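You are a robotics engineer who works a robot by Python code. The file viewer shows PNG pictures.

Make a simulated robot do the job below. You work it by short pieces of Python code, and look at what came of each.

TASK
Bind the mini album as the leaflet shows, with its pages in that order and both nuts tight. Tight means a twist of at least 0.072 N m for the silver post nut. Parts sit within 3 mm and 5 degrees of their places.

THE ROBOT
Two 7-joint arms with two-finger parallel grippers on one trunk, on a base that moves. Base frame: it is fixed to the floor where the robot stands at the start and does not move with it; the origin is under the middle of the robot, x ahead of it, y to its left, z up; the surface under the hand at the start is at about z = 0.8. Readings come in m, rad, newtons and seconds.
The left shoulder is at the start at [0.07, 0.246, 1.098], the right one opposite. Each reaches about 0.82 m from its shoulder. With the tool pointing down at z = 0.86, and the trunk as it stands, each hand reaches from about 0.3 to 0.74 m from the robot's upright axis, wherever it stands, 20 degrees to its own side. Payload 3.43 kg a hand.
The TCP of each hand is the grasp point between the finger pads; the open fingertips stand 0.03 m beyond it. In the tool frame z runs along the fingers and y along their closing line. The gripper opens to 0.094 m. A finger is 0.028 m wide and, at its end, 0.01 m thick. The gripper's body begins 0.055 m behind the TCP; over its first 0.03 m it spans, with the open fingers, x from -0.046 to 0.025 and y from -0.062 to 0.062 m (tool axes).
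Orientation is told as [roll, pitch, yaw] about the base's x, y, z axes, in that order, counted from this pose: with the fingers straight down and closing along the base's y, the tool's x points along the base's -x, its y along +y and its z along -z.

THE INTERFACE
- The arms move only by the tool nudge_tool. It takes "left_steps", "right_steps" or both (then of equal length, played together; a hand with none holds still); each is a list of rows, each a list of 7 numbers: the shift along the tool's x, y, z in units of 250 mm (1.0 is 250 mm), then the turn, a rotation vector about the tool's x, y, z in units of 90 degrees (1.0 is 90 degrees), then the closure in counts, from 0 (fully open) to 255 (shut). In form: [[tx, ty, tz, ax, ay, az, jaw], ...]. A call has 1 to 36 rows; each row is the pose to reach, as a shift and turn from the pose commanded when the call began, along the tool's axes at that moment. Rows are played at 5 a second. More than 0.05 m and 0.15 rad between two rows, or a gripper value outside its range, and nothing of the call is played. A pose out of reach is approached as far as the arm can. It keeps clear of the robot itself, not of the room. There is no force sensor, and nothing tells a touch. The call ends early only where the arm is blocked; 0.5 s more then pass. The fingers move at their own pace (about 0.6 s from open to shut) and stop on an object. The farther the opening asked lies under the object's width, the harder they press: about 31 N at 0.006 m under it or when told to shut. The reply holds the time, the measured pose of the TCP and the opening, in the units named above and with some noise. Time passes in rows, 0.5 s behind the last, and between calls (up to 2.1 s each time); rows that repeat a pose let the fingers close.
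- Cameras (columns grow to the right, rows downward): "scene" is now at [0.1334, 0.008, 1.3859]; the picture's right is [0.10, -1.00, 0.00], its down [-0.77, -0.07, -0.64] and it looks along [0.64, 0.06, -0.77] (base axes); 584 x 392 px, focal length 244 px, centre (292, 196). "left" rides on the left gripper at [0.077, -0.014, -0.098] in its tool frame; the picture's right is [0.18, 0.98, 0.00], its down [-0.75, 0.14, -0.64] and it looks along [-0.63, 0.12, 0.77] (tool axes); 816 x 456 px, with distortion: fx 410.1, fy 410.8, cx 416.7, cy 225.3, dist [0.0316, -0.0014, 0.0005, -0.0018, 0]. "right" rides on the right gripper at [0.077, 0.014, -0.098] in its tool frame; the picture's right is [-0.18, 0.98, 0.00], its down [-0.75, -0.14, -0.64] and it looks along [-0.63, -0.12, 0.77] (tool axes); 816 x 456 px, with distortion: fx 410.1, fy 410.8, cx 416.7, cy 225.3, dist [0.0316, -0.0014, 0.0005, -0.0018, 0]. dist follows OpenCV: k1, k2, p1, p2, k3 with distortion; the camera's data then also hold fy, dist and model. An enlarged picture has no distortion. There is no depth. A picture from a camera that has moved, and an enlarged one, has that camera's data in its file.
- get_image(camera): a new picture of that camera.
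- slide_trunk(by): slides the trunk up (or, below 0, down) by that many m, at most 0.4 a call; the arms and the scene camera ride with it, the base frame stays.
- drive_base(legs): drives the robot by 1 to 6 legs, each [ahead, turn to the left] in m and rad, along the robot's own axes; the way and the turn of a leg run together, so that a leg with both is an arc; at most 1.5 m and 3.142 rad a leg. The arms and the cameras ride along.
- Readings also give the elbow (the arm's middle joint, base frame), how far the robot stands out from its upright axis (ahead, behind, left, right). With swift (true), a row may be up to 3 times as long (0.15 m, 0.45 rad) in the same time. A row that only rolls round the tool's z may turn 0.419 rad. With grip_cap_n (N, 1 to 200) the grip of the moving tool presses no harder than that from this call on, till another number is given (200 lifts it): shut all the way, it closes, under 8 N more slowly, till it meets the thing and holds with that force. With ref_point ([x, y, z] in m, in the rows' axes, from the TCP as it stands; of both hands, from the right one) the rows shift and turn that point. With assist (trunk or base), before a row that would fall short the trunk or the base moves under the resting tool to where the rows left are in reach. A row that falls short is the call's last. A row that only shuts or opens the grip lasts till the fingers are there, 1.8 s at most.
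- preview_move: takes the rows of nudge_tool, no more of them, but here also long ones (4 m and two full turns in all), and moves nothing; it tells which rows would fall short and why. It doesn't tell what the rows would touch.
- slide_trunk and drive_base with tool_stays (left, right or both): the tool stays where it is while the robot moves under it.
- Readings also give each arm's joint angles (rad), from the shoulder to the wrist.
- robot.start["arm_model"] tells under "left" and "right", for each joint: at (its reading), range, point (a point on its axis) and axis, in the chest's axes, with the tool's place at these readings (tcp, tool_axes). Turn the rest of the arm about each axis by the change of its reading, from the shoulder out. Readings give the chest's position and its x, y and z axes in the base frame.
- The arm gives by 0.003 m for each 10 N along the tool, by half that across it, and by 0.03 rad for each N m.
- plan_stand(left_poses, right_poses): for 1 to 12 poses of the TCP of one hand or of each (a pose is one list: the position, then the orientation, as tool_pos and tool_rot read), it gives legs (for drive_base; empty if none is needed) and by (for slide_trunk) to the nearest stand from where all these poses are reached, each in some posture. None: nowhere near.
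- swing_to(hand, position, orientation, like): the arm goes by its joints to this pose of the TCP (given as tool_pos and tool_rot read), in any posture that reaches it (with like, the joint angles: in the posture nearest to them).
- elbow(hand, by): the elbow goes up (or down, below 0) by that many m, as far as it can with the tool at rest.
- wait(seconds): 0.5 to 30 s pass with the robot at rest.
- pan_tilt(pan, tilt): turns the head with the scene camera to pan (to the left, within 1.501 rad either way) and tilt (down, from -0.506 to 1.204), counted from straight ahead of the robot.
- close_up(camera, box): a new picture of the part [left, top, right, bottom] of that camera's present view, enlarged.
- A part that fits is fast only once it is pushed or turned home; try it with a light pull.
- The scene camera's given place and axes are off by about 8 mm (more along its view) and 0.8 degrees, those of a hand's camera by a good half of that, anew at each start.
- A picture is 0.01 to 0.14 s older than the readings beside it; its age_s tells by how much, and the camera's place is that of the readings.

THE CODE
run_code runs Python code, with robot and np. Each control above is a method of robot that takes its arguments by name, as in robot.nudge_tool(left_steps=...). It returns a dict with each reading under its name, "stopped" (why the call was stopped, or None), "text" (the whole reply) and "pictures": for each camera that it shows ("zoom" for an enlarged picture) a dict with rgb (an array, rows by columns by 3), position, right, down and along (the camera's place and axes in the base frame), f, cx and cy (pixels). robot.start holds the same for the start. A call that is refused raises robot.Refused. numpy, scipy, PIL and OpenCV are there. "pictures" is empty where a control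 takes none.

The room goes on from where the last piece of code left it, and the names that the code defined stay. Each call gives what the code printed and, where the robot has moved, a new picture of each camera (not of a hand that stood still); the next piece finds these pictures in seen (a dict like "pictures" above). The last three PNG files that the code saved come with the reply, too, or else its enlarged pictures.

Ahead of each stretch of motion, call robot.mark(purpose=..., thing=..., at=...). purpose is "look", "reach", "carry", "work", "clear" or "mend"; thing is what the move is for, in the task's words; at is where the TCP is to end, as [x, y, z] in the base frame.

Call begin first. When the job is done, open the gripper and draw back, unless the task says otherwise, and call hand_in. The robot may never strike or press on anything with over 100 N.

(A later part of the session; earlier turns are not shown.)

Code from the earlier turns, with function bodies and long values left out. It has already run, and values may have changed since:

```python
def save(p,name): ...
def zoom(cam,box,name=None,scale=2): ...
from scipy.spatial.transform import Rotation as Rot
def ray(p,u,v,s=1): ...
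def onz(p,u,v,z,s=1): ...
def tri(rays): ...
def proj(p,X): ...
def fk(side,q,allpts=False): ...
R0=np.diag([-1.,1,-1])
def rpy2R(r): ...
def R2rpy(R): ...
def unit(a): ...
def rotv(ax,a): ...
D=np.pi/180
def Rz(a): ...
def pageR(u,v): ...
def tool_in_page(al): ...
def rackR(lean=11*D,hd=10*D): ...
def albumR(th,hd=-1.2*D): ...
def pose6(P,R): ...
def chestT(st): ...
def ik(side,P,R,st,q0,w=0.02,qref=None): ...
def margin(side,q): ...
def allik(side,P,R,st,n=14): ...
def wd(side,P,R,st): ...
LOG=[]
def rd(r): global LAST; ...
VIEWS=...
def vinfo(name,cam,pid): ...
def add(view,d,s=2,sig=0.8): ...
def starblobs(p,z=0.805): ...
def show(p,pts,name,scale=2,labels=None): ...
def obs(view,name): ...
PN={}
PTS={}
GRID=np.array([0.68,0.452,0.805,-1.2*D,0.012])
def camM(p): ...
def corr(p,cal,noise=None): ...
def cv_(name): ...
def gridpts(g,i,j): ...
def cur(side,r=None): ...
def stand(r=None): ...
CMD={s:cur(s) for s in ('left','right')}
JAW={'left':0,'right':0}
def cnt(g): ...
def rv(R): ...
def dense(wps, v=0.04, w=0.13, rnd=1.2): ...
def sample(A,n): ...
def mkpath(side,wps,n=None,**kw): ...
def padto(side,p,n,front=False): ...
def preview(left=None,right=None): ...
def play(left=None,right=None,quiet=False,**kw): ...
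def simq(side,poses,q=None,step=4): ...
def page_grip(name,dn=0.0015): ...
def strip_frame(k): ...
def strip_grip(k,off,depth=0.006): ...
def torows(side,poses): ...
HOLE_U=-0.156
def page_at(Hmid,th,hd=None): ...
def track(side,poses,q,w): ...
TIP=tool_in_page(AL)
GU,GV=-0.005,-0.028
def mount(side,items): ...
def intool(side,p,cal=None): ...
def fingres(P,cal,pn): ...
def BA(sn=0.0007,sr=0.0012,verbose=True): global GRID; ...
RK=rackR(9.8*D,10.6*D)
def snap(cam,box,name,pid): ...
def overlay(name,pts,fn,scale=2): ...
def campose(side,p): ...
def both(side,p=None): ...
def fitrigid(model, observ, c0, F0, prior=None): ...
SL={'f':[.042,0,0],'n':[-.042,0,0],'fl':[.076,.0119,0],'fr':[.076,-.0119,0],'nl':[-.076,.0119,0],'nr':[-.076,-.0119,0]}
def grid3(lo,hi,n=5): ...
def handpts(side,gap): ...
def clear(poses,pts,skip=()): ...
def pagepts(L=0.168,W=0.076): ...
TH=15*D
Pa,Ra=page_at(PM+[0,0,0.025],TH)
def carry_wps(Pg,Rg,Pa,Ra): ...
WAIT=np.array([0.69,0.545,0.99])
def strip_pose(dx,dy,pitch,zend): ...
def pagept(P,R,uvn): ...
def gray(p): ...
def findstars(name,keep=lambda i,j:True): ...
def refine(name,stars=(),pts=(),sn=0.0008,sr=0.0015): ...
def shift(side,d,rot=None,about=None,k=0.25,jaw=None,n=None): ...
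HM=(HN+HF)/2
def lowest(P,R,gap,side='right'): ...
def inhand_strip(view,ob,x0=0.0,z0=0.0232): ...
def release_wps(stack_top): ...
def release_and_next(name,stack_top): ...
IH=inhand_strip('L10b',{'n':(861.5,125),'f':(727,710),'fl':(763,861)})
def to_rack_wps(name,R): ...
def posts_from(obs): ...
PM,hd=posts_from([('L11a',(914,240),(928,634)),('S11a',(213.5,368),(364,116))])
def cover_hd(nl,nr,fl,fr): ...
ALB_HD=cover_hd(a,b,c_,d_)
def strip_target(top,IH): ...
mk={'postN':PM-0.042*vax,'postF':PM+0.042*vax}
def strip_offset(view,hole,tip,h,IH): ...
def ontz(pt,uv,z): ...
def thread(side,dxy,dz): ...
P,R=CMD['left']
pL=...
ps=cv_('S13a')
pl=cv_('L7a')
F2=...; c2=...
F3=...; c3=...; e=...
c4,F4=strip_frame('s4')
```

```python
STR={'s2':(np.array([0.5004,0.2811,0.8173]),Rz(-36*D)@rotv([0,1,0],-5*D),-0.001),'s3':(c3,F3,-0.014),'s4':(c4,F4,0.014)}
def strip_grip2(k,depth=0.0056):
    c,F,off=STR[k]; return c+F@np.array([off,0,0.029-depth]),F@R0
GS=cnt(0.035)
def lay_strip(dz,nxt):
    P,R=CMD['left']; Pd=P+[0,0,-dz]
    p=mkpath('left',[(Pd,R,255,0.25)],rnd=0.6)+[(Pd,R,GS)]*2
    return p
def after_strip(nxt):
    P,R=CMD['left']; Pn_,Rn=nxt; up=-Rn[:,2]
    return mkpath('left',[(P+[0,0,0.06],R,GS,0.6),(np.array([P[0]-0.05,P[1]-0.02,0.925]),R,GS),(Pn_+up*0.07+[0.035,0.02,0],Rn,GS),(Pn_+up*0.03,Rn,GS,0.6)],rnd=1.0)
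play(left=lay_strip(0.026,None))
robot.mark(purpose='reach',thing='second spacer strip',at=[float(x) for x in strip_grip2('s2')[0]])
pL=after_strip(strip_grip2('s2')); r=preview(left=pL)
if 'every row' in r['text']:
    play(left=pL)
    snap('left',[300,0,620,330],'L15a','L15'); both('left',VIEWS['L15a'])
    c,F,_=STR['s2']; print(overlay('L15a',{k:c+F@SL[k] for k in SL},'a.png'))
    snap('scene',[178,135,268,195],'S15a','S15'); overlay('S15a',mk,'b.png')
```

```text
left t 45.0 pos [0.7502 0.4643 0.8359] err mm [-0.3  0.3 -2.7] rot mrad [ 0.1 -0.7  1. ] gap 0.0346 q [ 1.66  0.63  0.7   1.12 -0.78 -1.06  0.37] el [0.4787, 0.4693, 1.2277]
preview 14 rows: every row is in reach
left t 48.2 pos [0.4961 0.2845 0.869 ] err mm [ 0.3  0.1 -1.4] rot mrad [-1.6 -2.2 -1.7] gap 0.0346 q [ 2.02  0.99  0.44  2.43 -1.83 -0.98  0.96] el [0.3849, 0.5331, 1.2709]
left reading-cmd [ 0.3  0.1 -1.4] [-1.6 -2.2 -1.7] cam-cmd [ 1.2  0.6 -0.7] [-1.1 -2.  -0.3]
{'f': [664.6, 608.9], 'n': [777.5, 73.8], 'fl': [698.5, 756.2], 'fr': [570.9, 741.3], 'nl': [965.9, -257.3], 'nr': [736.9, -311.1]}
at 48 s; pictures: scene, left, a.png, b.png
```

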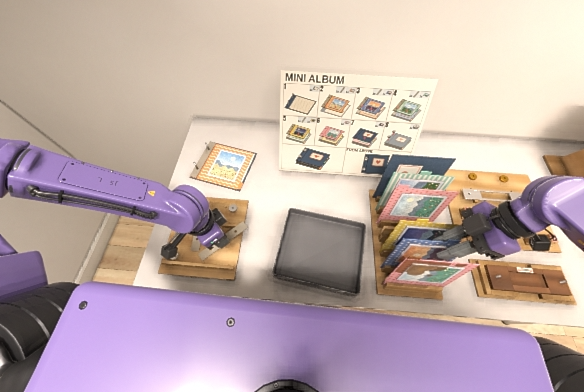

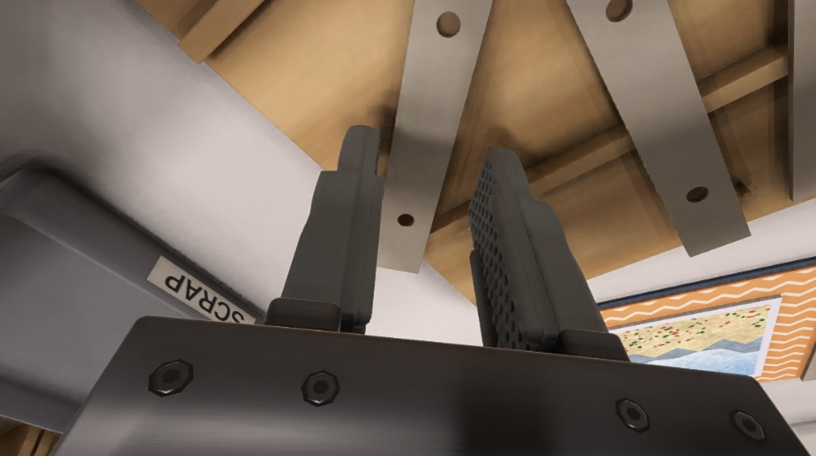

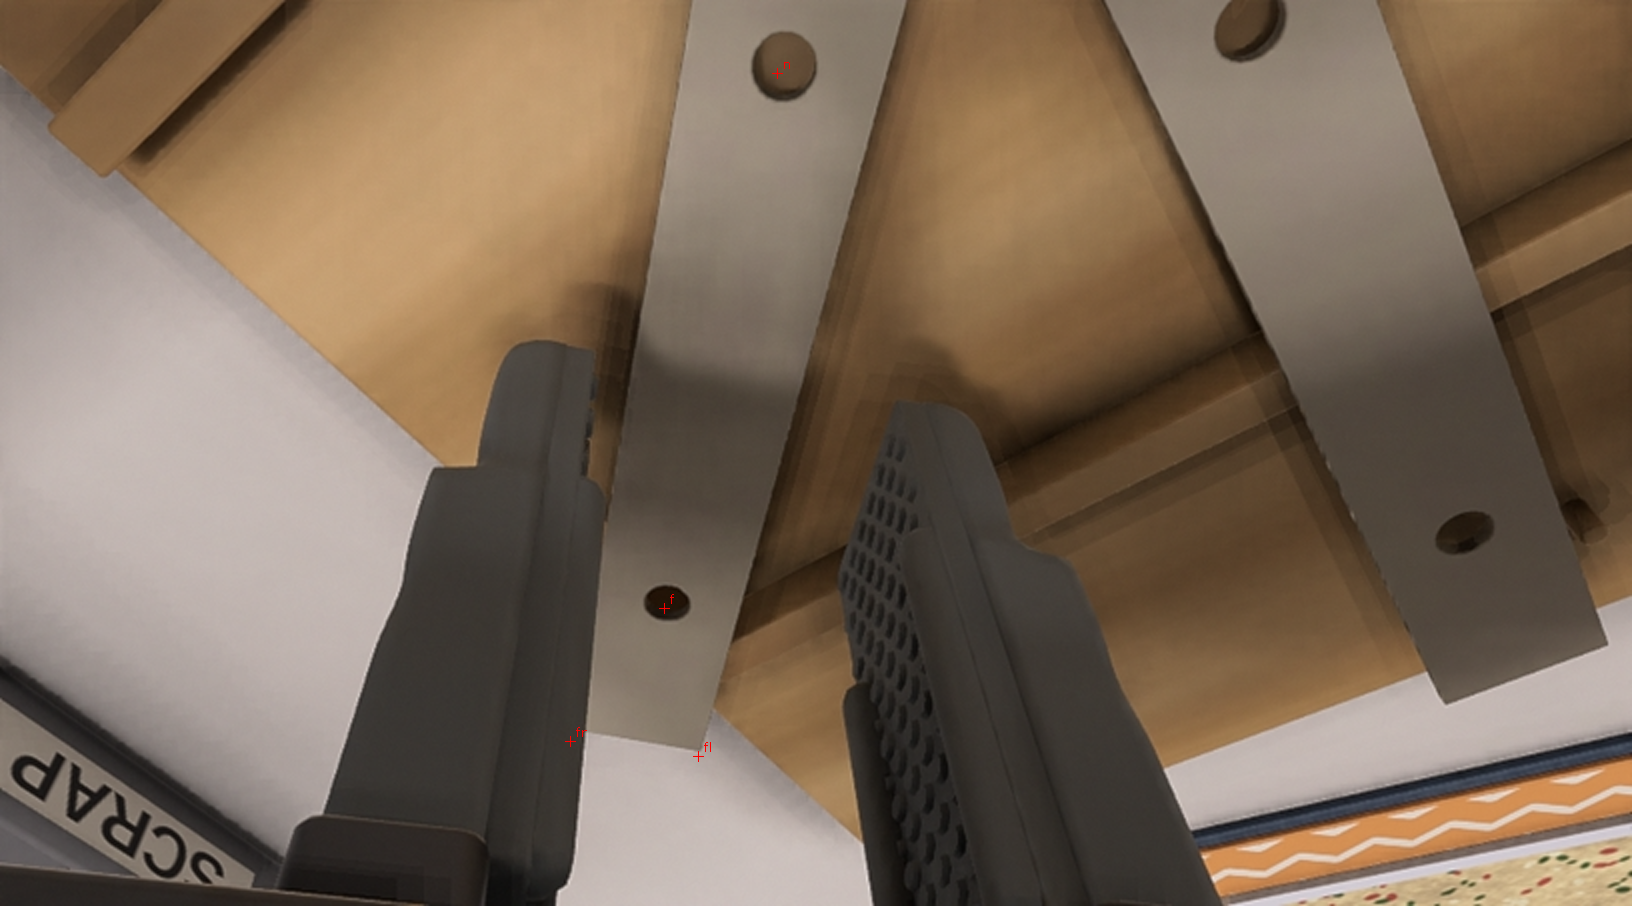

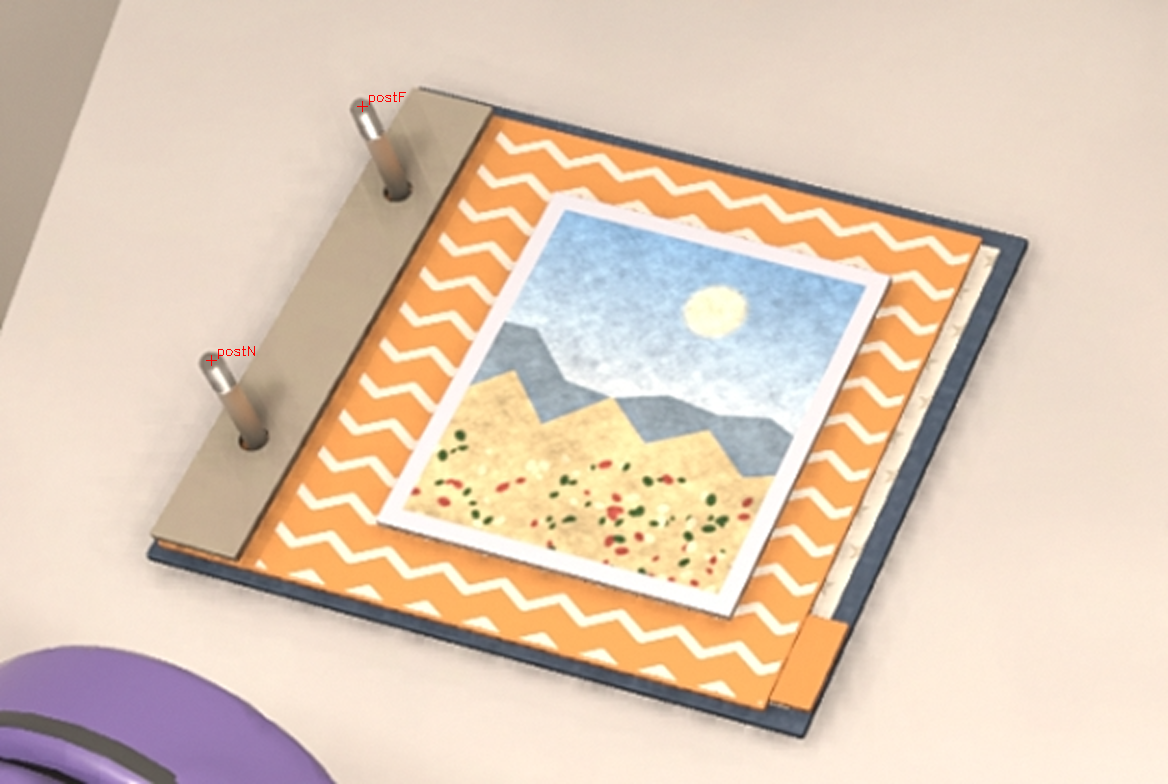

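```python
def strip_rel(view,ob,off):
    pt=intool('left',VIEWS[view])
    c,F,e=fitrigid(SL,[(pt,k,u,v) for k,(u,v) in ob.items()],np.array([off,0,0.0534]),R0.T,prior=[.01,.01,.004,.01,.01,.05])
    print('strip in tool',np.round(c*1e3,1),np.round(rv(F@R0)*1e3,1),e); return c,F
c,F=strip_rel('L15a',{'n':(784,67),'f':(667,604),'fl':(702,751)},-0.001)
mP,mR_=both('right'); Pg,Rg=page_grip('blue'); print('right off in page frame',RK.T@(mP-Pg)*1e3)
def grip_both(c,F,off,name):
    P,R=CMD['left']; Pd=P+R@(c+F@[off,0,0]-[0,0,0.0234])
    pL=mkpath('left',[(Pd,R,JAW['left'],0.3)],rnd=0.8)+[(Pd,R,255)]*3
    pR=None
    if name:
        mP,_=both('right'); Pg,Rg=page_grip(name); dn=(RK[:,2]@(Pg-mP)); P2=CMD['right'][0]+RK[:,2]*dn*0.6
        pR=mkpath('right',[(P2,CMD['right'][1],JAW['right'],0.1)],n=len(pL)-3)+[(P2,CMD['right'][1],255)]*3
    play(left=pL,right=pR)
grip_both(c,F,-0.001,'blue')
```

```text
strip in tool [ 0.4 -0.7 53.3] [0.5 1.8 1.9] [-0.1  0.   0.6 -0.2 -0.4  0.2  0.1 -0.1 -0.  -0.1  0.2 -0. ]
right reading-cmd [-2.3 -0.2  1.3] [ 2.5 -0.  -2.7] cam-cmd [-0.9  0.3  0.3] [ 2.5  2.4 -4.6]
right off in page frame [0.5352 0.3829 1.6534]
right reading-cmd [-2.3 -0.2  1.3] [ 2.5 -0.  -2.7] cam-cmd [-0.9  0.3  0.3] [ 2.5  2.4 -4.6]
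left t 50.5 pos [0.497  0.2842 0.8405] err mm [ 0.6  1.  -0. ] rot mrad [-3.8 -1.9  0.1] gap 0.0226 q [ 1.9   0.94  0.46  2.36 -1.93 -0.93  1.01] el [0.4027, 0.5274, 1.2567]
right t 50.5 pos [ 0.5872 -0.2547  0.9757] err mm [-0.1 -0.6  0.4] rot mrad [0.8 6.2 0.2] gap 0.006 q [ 1.92  1.84  1.    2.27 -0.79 -1.71 -0.62] el [0.3453, -0.5027, 1.1895]
at 51 s; pictures: scene, right, left
```

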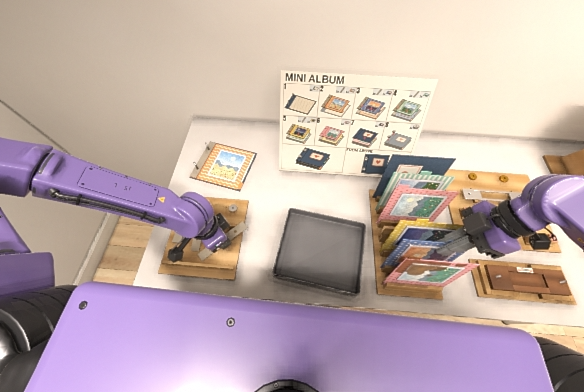

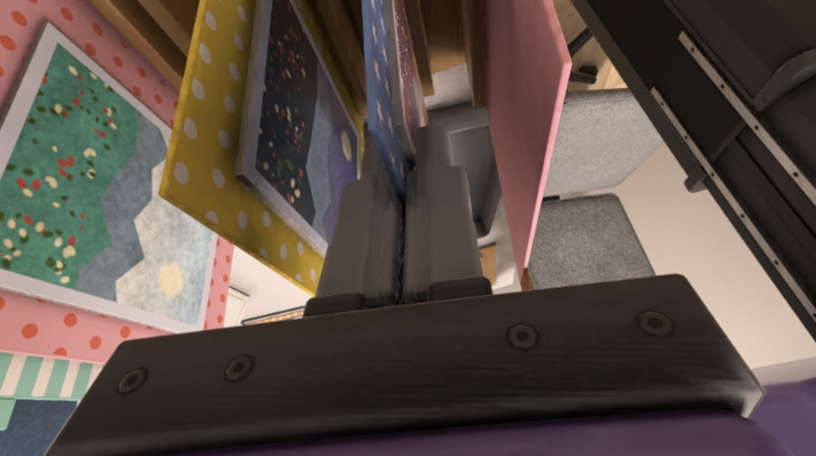

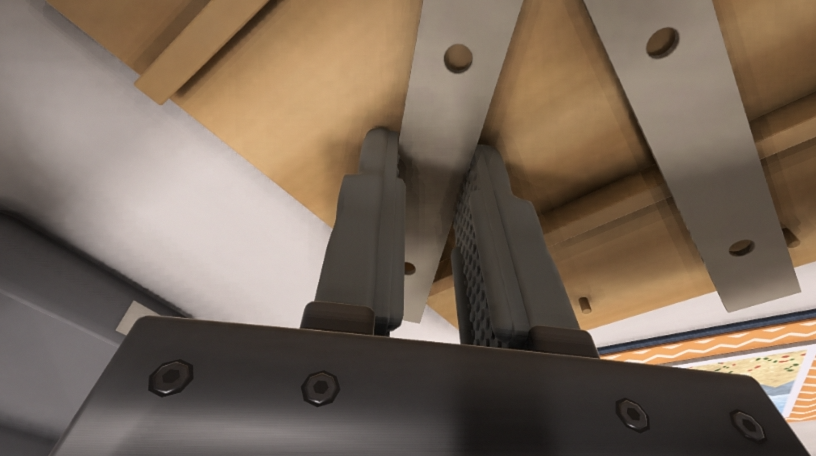

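```python
Pq,Rq=campose('right',VIEWS['R8a']); HTOOL=Rq.T@(np.array([0.75495,0.4600,0.8681])-Pq); print(HTOOL, TIP.T@(np.array([HOLE_U,0,0.001])-[GU,GV,0.0015]))
def page_pose(H,th=TH,ht=None):
    R=albumR(th,ALB_HD)@TIP; return np.array(H)-R@(HTOOL if ht is None else ht),R
def carry(name,h=0.018,left=True,ht=None,L=0.168,W=0.076,skip=()):
    global Pa,Ra
    Pa,Ra=page_pose(PM+[0,0,h],ht=ht); Pg,Rg=CMD['right']; u,v=RK[:,0],RK[:,1]
    Rm=Rg@Rot.from_rotvec(rv(Rg.T@Ra)*0.6).as_matrix()
    pR=mkpath('right',[(Pg+u*0.05,Rg,255,0.4),(Pg+u*0.075+v*0.185,Rg,255),(np.array([Pa[0]-0.05,0.17,1.03]),Rm,255),(Pa+[0,-0.012,0.035],Ra,255),(Pa+[0,0,0.012],Ra,255,0.5),(Pa,Ra,255,0.2)])
    print(len(pR),'page',clear(pR[3:],pagepts(L,W),(name,)+skip),'\nhand',clear(pR,handpts('right',0.006),(name,)+skip))
    return pR
def left_to_wait():
    P0,R0l=CMD['left']; Rw=Rz(ALB_HD)@R0; Rm=R0l@Rot.from_rotvec(rv(R0l.T@Rw)*0.5).as_matrix()
    return mkpath('left',[(P0+[0.003,0,0.04],R0l,255,0.4),((P0+WAIT)/2+[-0.02,0,0.03],Rm,255),(WAIT,Rw,255)])
pR=carry('blue',skip=('orange',)); pL=left_to_wait()
def look_page(n):
    snap('left',[170,0,370,240],f'L{n}a',f'L{n}'); snap('scene',[178,125,258,190],f'S{n}a',f'S{n}')
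    return f'L{n}a',f'S{n}a'
r=preview(left=pL,right=pR)
if 'every row' in r['text']:
    robot.mark(purpose='carry',thing='blue page and second spacer strip',at=[float(x) for x in Pa])
    play(left=pL,right=pR)
    a,b=look_page(16)
    def albpts():
        v=np.array([np.cos(ALB_HD),np.sin(ALB_HD),0]);u=np.array([np.sin(ALB_HD),-np.cos(ALB_HD),0]); o=np.array([PM[0],PM[1],0.8037])
        return {'pN':PM-.042*v,'pF':PM+.042*v,'nl':o-.0137*u-.0797*v,'fl':o-.0137*u+.0797*v,'nr':o+.1658*u-.0797*v,'fr':o+.1658*u+.0797*v}
    mk=albpts(); print(overlay(a,mk,'a.png'));print(overlay(b,mk,'b.png'))
o=(PTS['postN']+PTS['postF'])/2; Fa=albumR(0,GRID[3]); print([np.round(Fa.T@(PTS[k]-o)*1e3,1) for k in('bc_nl','bc_fl','bc_nr','bc_fr')])
```

```text
[ 0.0363 -0.0013  0.1459] [ 0.0384 -0.0005  0.1487]
29 page {'table': (0.056, 0), 'tray': (0.044, 1), 'yellow': (0.037, 4), 'stain': (0.04, 0), 'rack': (0.019, 0)} 
hand {'board': (0.041, 28), 'yellow': (0.018, 0), 'stain': (0.021, 1)}
preview 29 rows: every row is in reach
left t 56.7 pos [0.6892 0.5461 0.9883] err mm [-0.8  1.1 -1.7] rot mrad [-3.1 -1.9 -5.2] gap 0.0226 q [ 2.2   0.96  0.5   1.44 -0.74 -1.33  0.37] el [0.3807, 0.5244, 1.3109]
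right t 56.7 pos [0.7178 0.3222 0.9022] err mm [-1.2  1.5  1. ] rot mrad [ 0.6  4.8 -1.1] gap 0.006 q [ 1.24 -0.04  1.09  1.22 -0.84  0.6   0.41] el [0.6029, -0.1276, 1.1213]
{'pN': [833.2, 266.1], 'pF': [851.7, 714.3], 'nl': [977.5, -47.7], 'fl': [964.9, 756.4], 'nr': [-291.0, -294.5], 'fr': [89.0, 638.6]}
{'pN': [302.5, 457.8], 'pF': [441.7, 222.4], 'nl': [243.7, 638.8], 'fl': [496.4, 204.9], 'nr': [852.0, 805.5], 'fr': [1060.7, 346.2]}
[array([-13.8, -79.7, -40.3]), array([-13.8,  79.7, -40.2]), array([165.8, -79.4, -40.5]), array([165.8,  79.7, -40.3])]
at 57 s; pictures: scene, right, left, a.png, b.png
```

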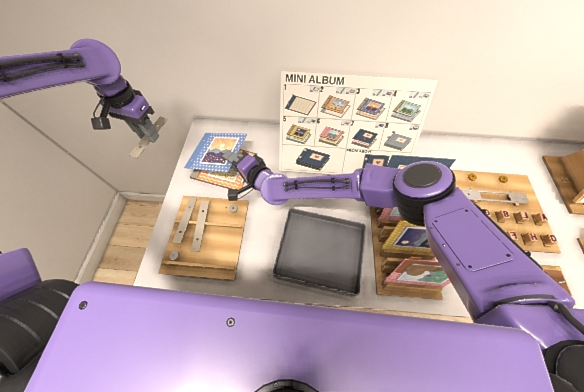

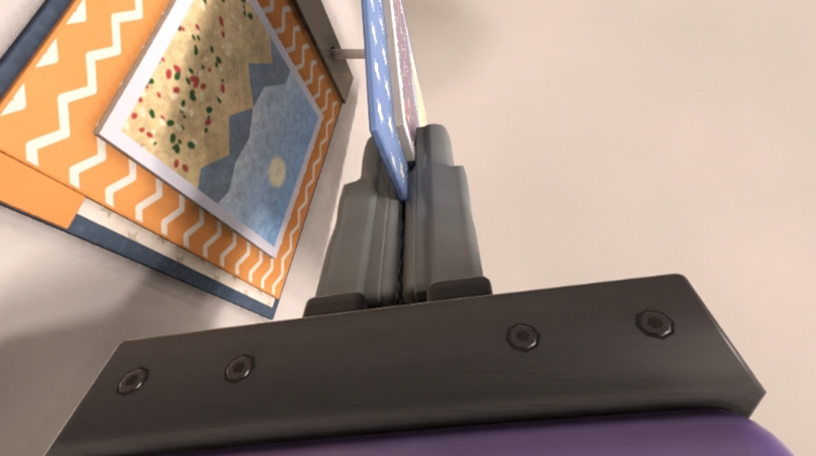

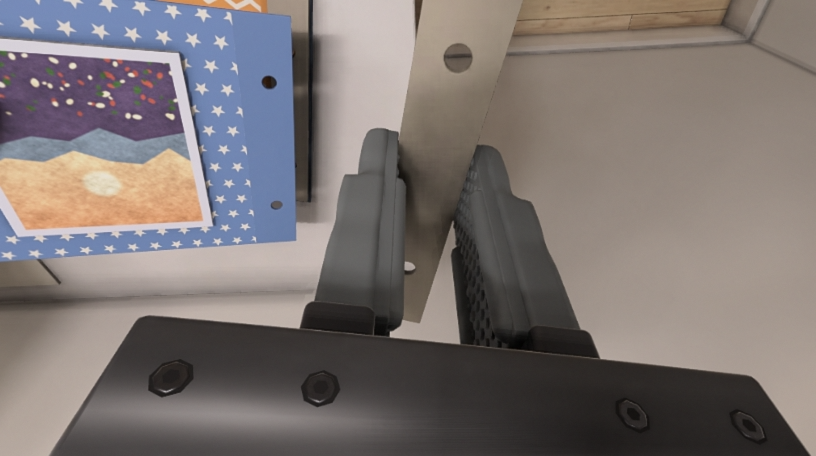

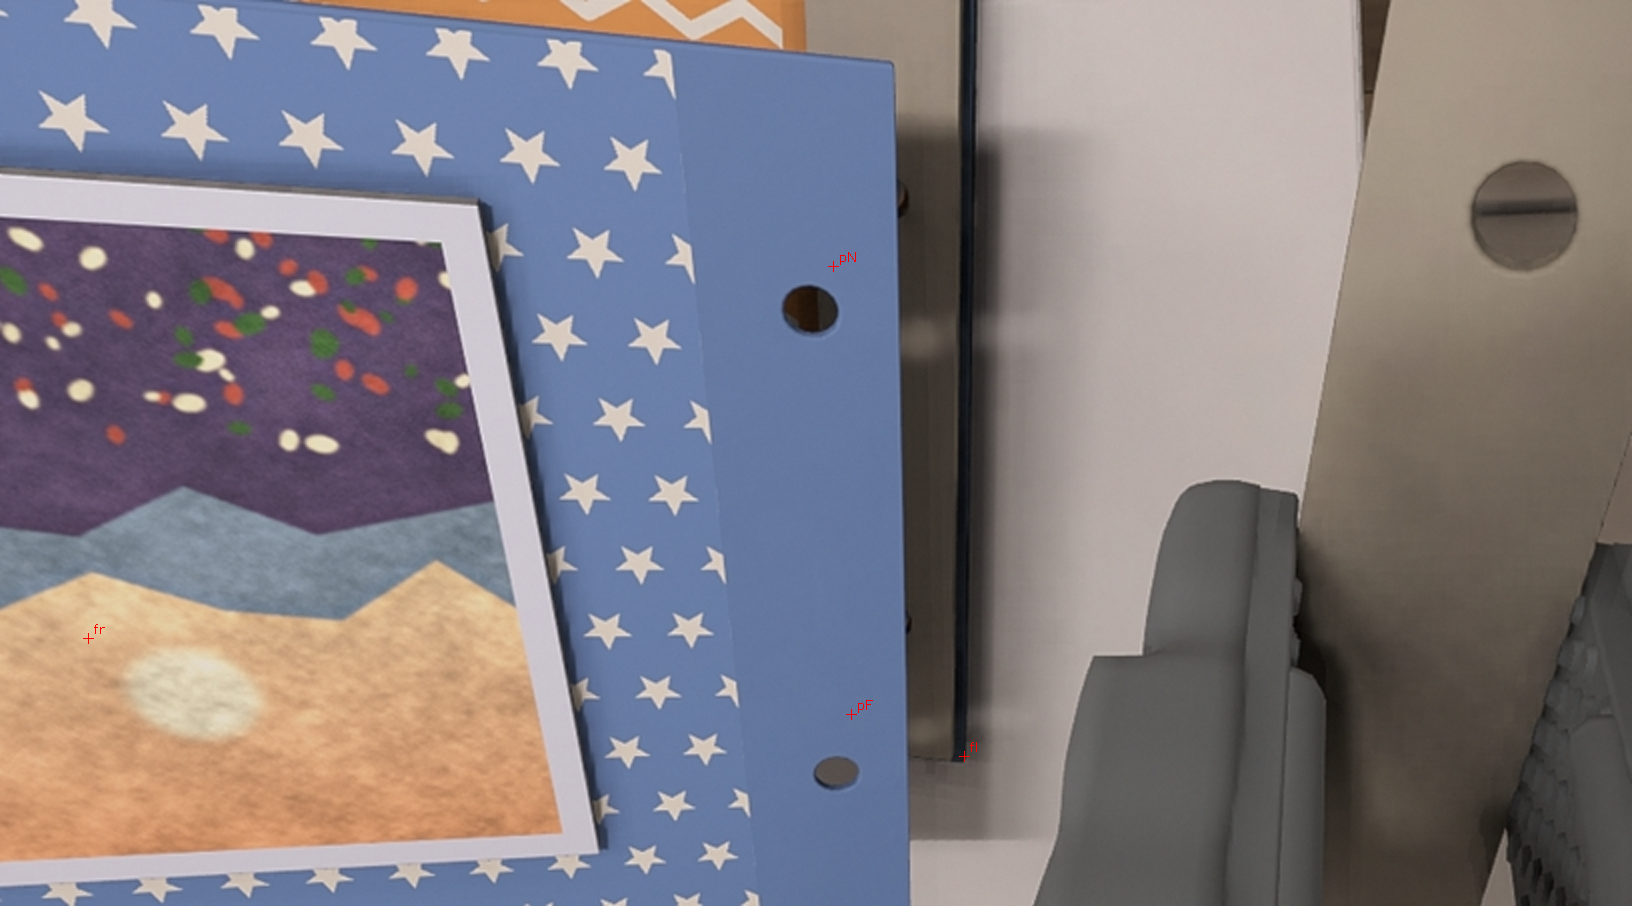

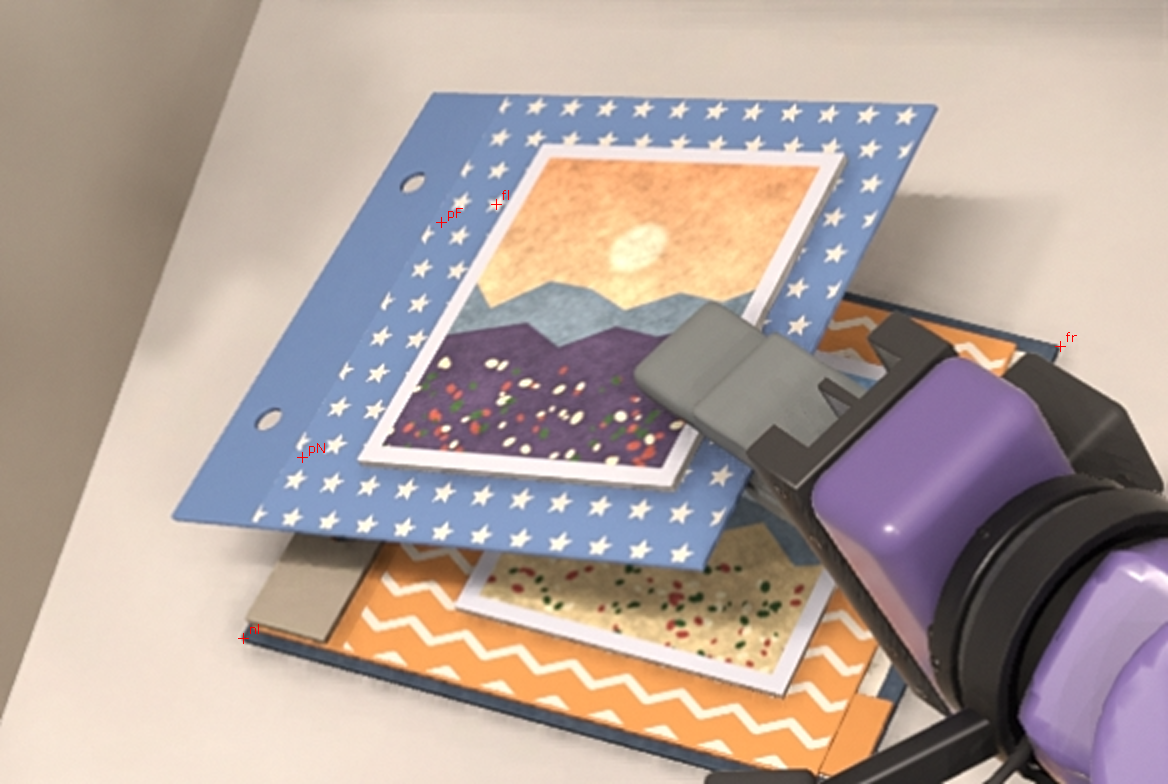

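```python
def holes(a,b,refL,refS,hl,hs):
    global HM
    mk=albpts()
    if refL: refine(a,[],[(mk[k],uv) for k,uv in refL.items()])
    if refS: refine(b,[],[(mk[k],uv) for k,uv in refS.items()])
    pl,ps=cv_(a),cv_(b); out=[]
    for k,l,s in zip(('pN','pF'),hl,hs):
        H,e=tri([ray(pl,*l,2),ray(ps,*s,2)]); out.append(H-mk[k]); print(k,np.round((H-mk[k])*1e3,2),'miss',round(e[0]*2e3,2))
    HM=PM+np.mean(out,0); yaw=(out[1][1]-out[0][1])/0.084; print('yaw off mrad',round(yaw*1e3,1)); return np.mean(out,0),yaw
d,yaw=holes(a,b,{'fl':(966,762)},{'nl':(242,637),'fr':(1060,346)},[(811,311),(836,773)],[(268,419),(413,183)])
def lower_to(d,yaw,h=0.0045):
    P,R=CMD['right']; dxy=np.r_[-d[:2],0]+[0,0.0002,0]; Q=Rz(-yaw if abs(yaw)>0.006 else 0); P1=HM+Q@(P-HM)+dxy; dz=d[2]-h
    return mkpath('right',[(P1+[0,0,-dz*0.35],Q@R,255,0.1),(P1+[0,0,-dz],Q@R,255,0.12)],rnd=0.5)
play(right=lower_to(d,yaw))
a,b=look_page(17); PN['L17']=PN['L16'].copy(); PN['S17']=PN['S16'].copy(); print(overlay(a,mk,'a.png'));print(overlay(b,mk,'b.png'))
```

```text
L16a 1 noise [-0.7 -0.2 -0.4 -0.1  0.9 -0.3] rms px 0.09
S16a 2 noise [ 0.  -0.1 -0.1 -0.8 -0.2  0.6] rms px 0.17
pN [-1.81  1.51 18.78] miss 0.2
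pF [-1.87  1.49 17.95] miss 0.42
yaw off mrad -0.2
right t 57.9 pos [0.7224 0.3195 0.8871] err mm [ 1.5  0.1 -0.2] rot mrad [-0.2  0.8 -0. ] gap 0.006 q [ 1.2  -0.05  1.1   1.17 -0.9   0.58  0.46] el [0.5947, -0.1288, 1.1101]
{'pN': [835.4, 273.3], 'pF': [853.5, 720.1], 'nl': [979.5, -40.3], 'fl': [966.5, 761.5], 'nr': [-287.0, -285.6], 'fr': [91.2, 644.2]}
{'pN': [300.9, 456.3], 'pF': [440.4, 221.0], 'nl': [241.9, 637.3], 'fl': [495.2, 203.5], 'nr': [850.2, 804.6], 'fr': [1059.5, 345.5]}
at 58 s; pictures: scene, right, a.png, b.png
```

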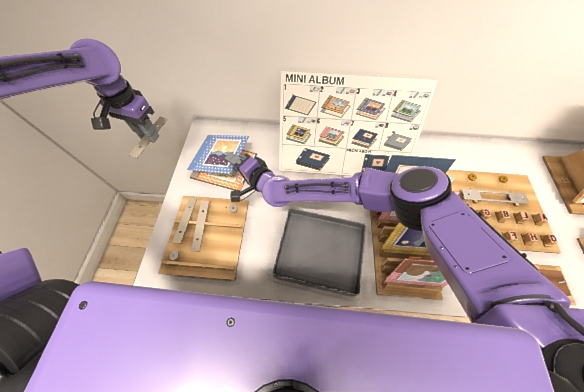

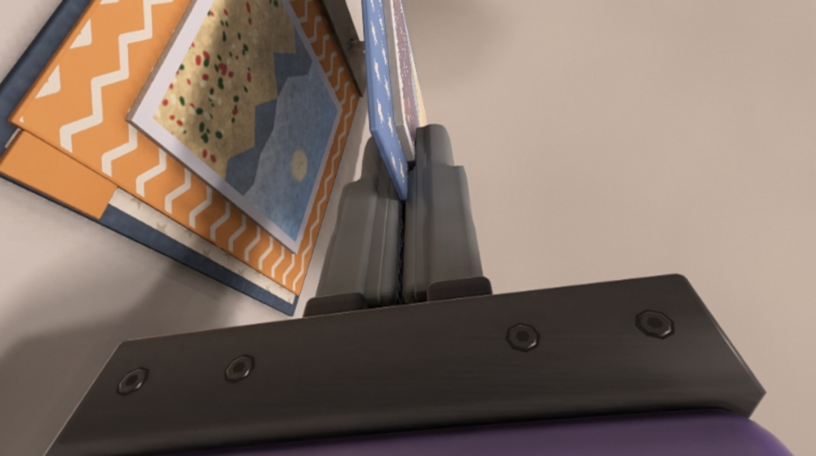

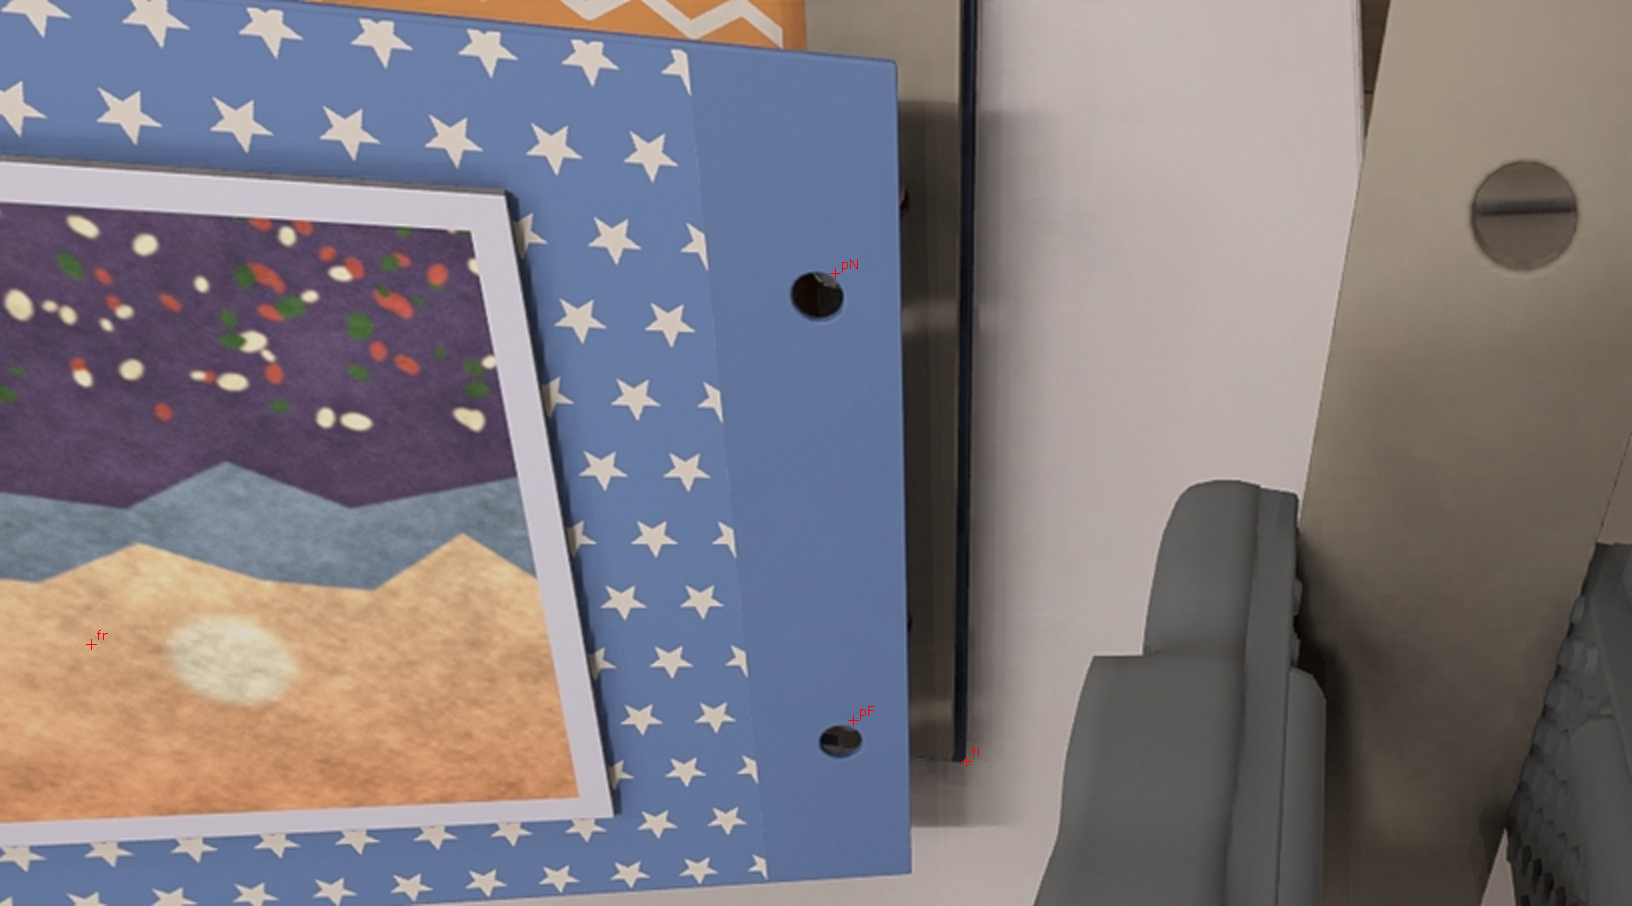

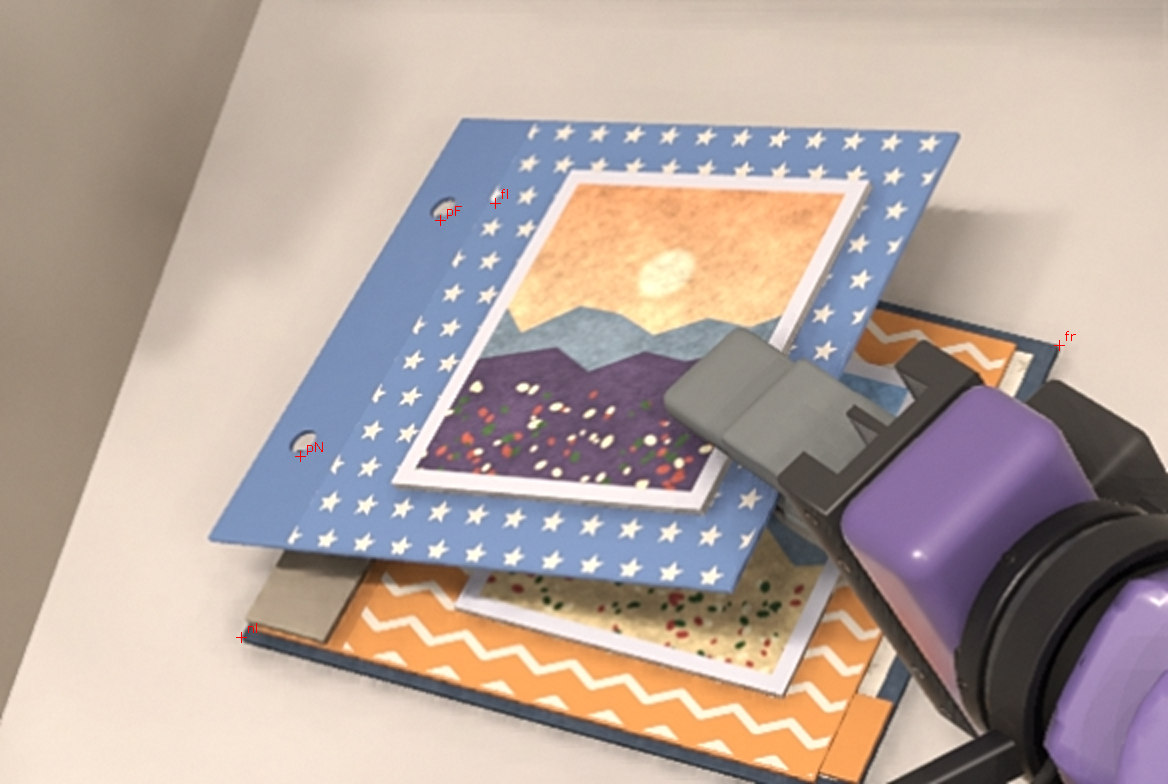

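```python
d,yaw=holes(a,b,None,None,[(818,297),(841,742)],[(303,442),(444,208)])
snap('left',[255,55,295,90],'L17b','L17'); print(overlay('L17b',{'pN':mk['pN']},'a.png',scale=1)); both('right');
for e in LOG[-3:]: print(e['time_s'],e['right_joint angles'],e['chest position'])
```

```text
pN [ 1.96 -1.49  4.67] miss 0.31
pF [ 2.12 -1.43  3.91] miss 0.46
yaw off mrad 0.6
{'pN': [418.1, 227.8]}
right reading-cmd [ 1.5  0.1 -0.2] [-0.2  0.8 -0. ] cam-cmd [ 1.2 -0.4  0.3] [-0.1  3.1 -0.4]
50.5 [1.923, 1.841, 0.997, 2.269, -0.794, -1.714, -0.623] [0.2332, 0.0198, 1.225]
56.7 [1.241, -0.045, 1.094, 1.218, -0.836, 0.6, 0.414] [0.2346, 0.0205, 1.2255]
57.9 [1.204, -0.051, 1.098, 1.169, -0.902, 0.583, 0.463] [0.2347, 0.0204, 1.2255]
at 58 s; pictures: a.png
```

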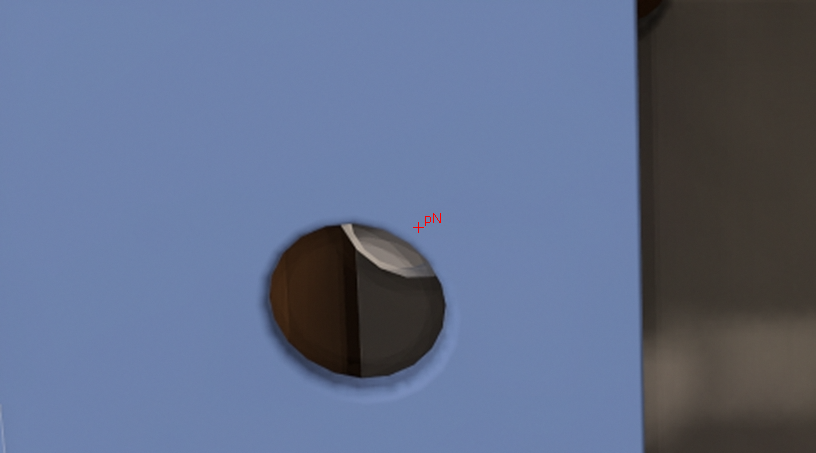

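```python
play(right=thread('right',np.array([-0.0018,0.0011]),0.0075))
a,b=look_page(18); PN['L18']=PN['L16'].copy(); PN['S18']=PN['S16'].copy(); overlay(a,mk,'a.png'); both('right');
```

```text
right t 59.4 pos [0.719  0.3201 0.8807] err mm [-0.1 -0.4  0.9] rot mrad [11.8 -1.7 -3.7] gap 0.006 q [ 1.18 -0.06  1.1   1.13 -0.95  0.59  0.49] el [0.5927, -0.1238, 1.1039]
right reading-cmd [-0.1 -0.4  0.9] [11.8 -1.7 -3.7] cam-cmd [ 0.8 -1.1  1.5] [10.8 -2.  -3.3]
at 59 s; pictures: scene, right, a.png
```

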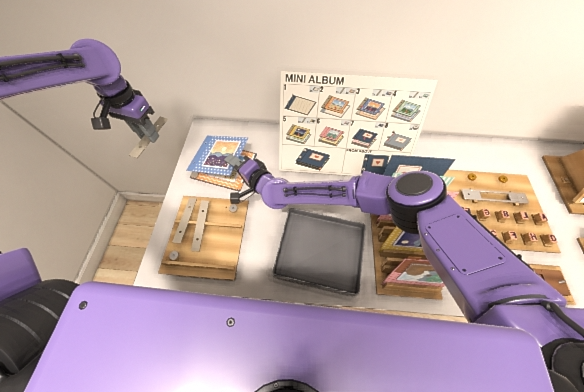

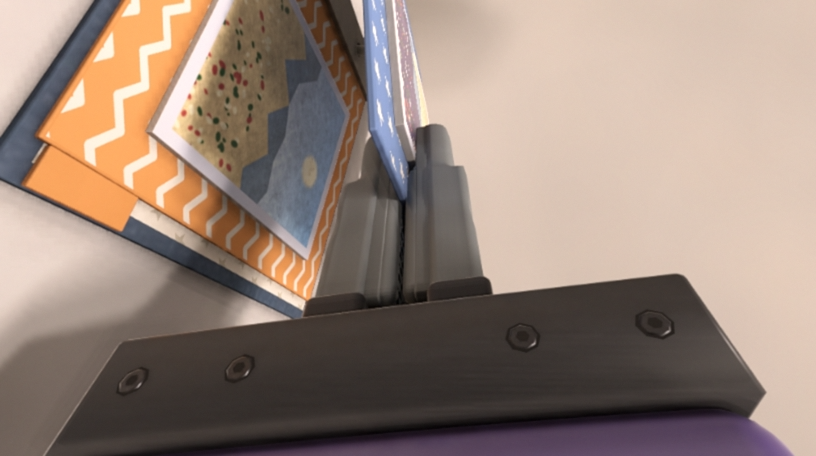

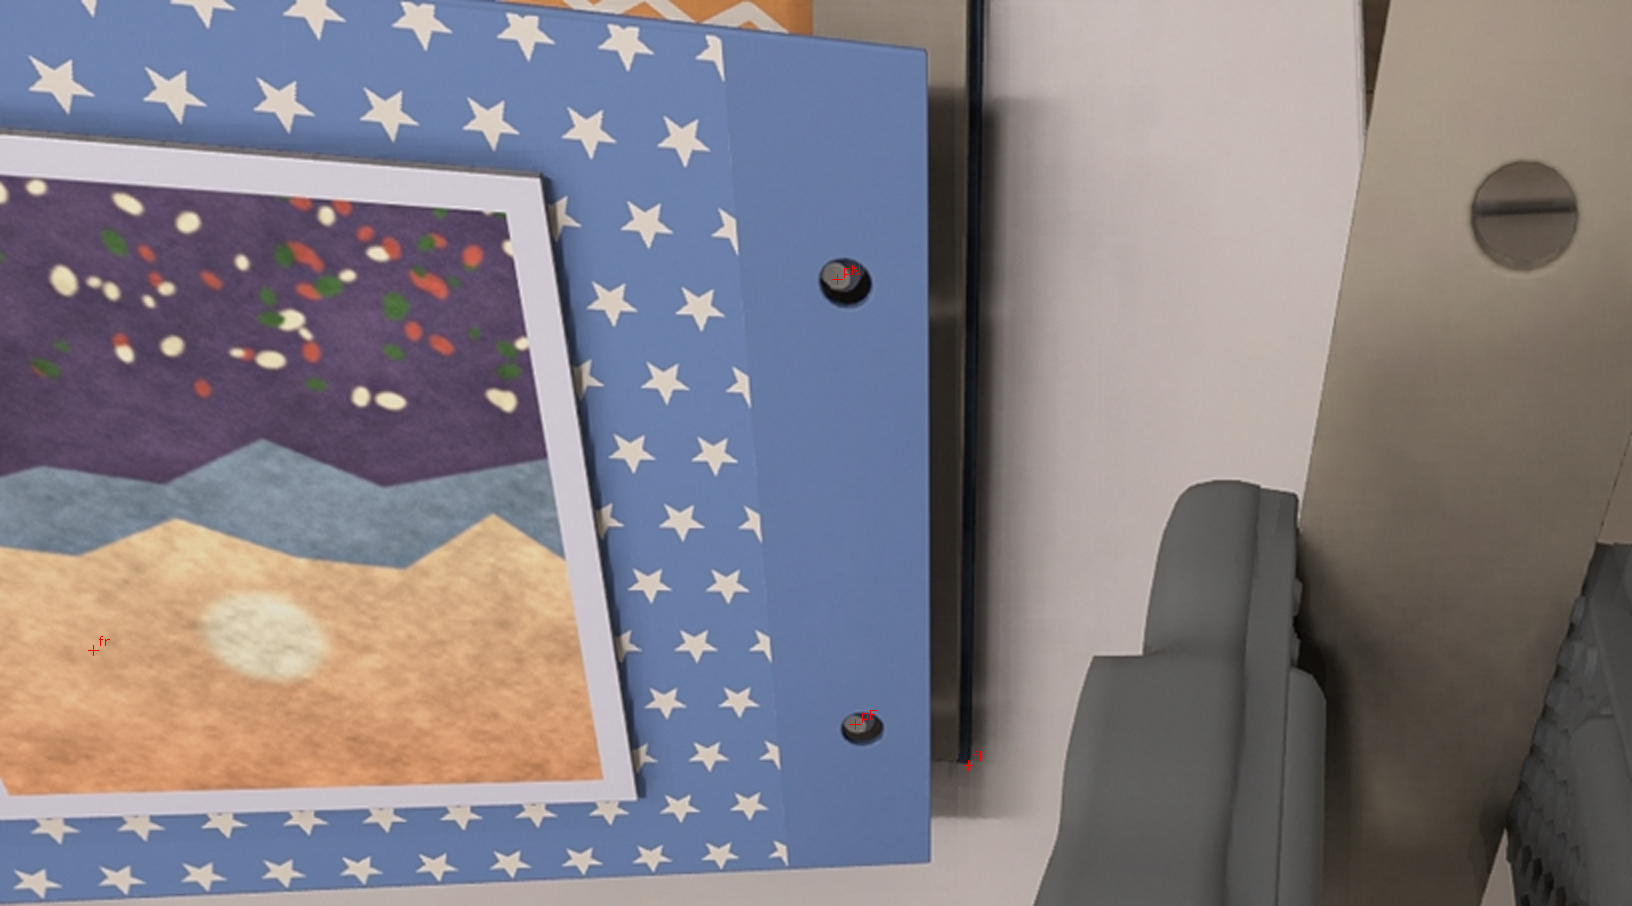

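```python
snap('left',[258,55,298,90],'L18b','L18'); show(VIEWS['L18b'],[],'a.png',scale=1)
snap('left',[262,176,302,211],'L18c','L18'); show(VIEWS['L18c'],[],'b.png',scale=1)
overlay(b,mk,'c.png');
```

```text
at 59 s; pictures: a.png, b.png, c.png
```

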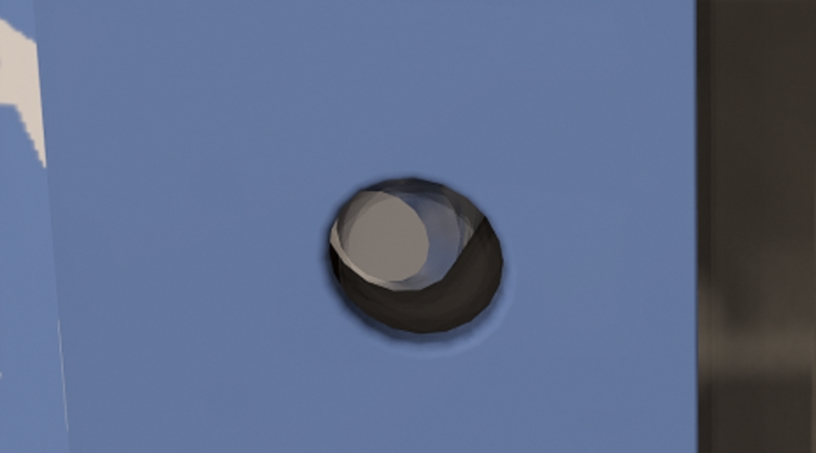

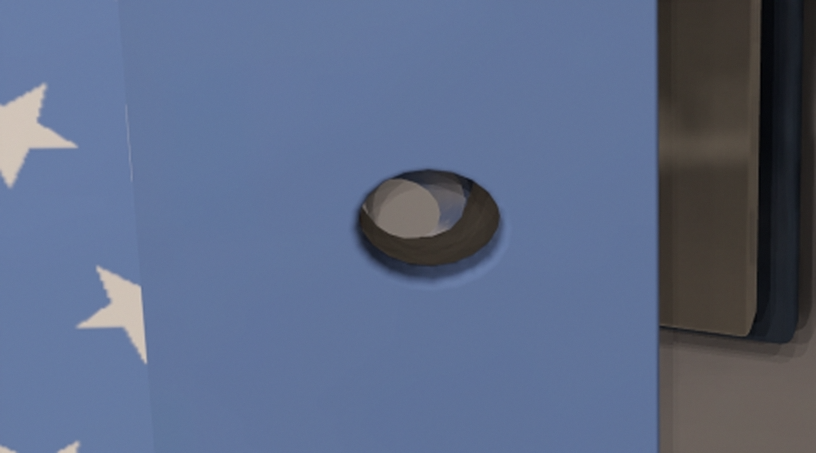

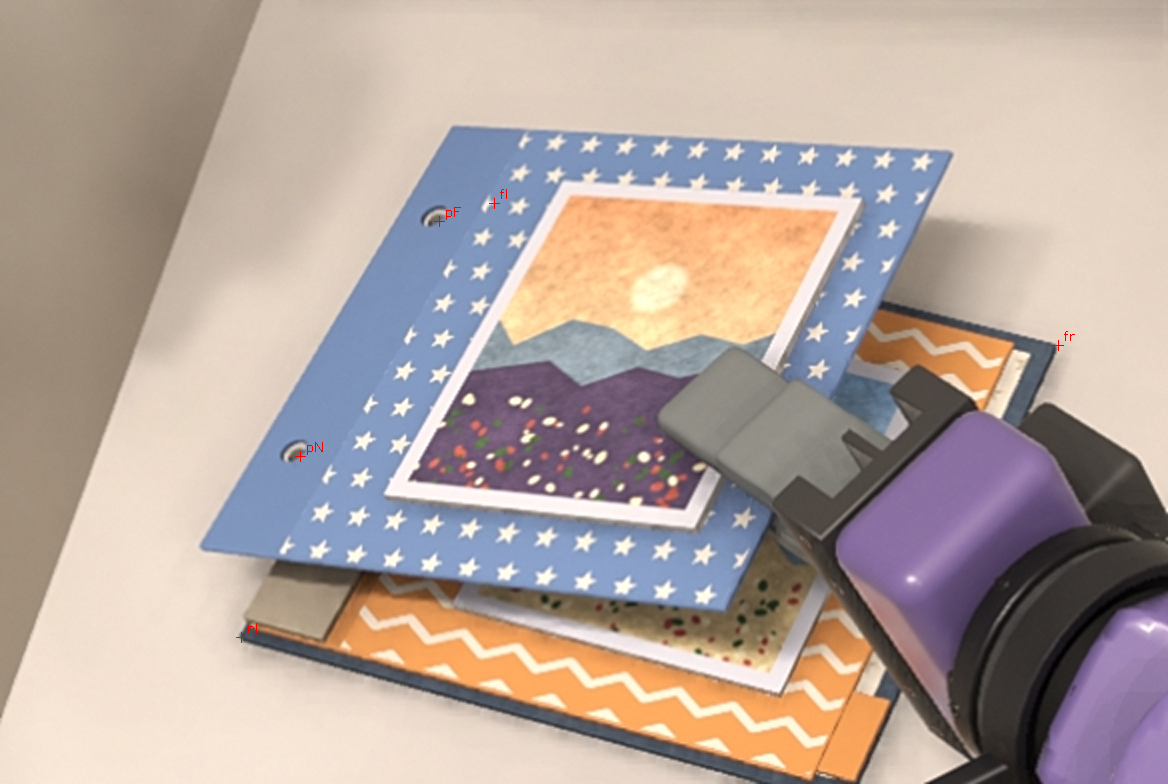

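```python
d,yaw=holes(a,b,None,None,[(846,284),(862,729)],[(293,451),(434,217)])
P,R=CMD['right']
play(right=[(P+dd,R,255) for dd in np.array([[-.0003,-.0002,.0005],[-.0007,-.0005,.0008],[-.0011,-.0007,.0003],[-.0012,-.0008,-.0005],[-.0012,-.0008,-.001]])])
a,b=look_page(19); PN['L19']=PN['L16'].copy(); PN['S19']=PN['S16'].copy(); overlay(a,mk,'a.png'); both('right');
```

```text
pN [0.02 1.67 1.57] miss 0.22
pF [0.02 1.44 1.17] miss 0.16
yaw off mrad -2.7
right t 60.5 pos [0.7191 0.3213 0.8794] err mm [1.2 1.6 0.6] rot mrad [ 1.5  2.2 -0.9] gap 0.006 q [ 1.18 -0.06  1.09  1.15 -0.93  0.59  0.48] el [0.5917, -0.1236, 1.1038]
right reading-cmd [1.2 1.6 0.6] [ 1.5  2.2 -0.9] cam-cmd [0.2 0.  1.2] [ 0.8  4.5 -2.6]
at 61 s; pictures: scene, a.png
```

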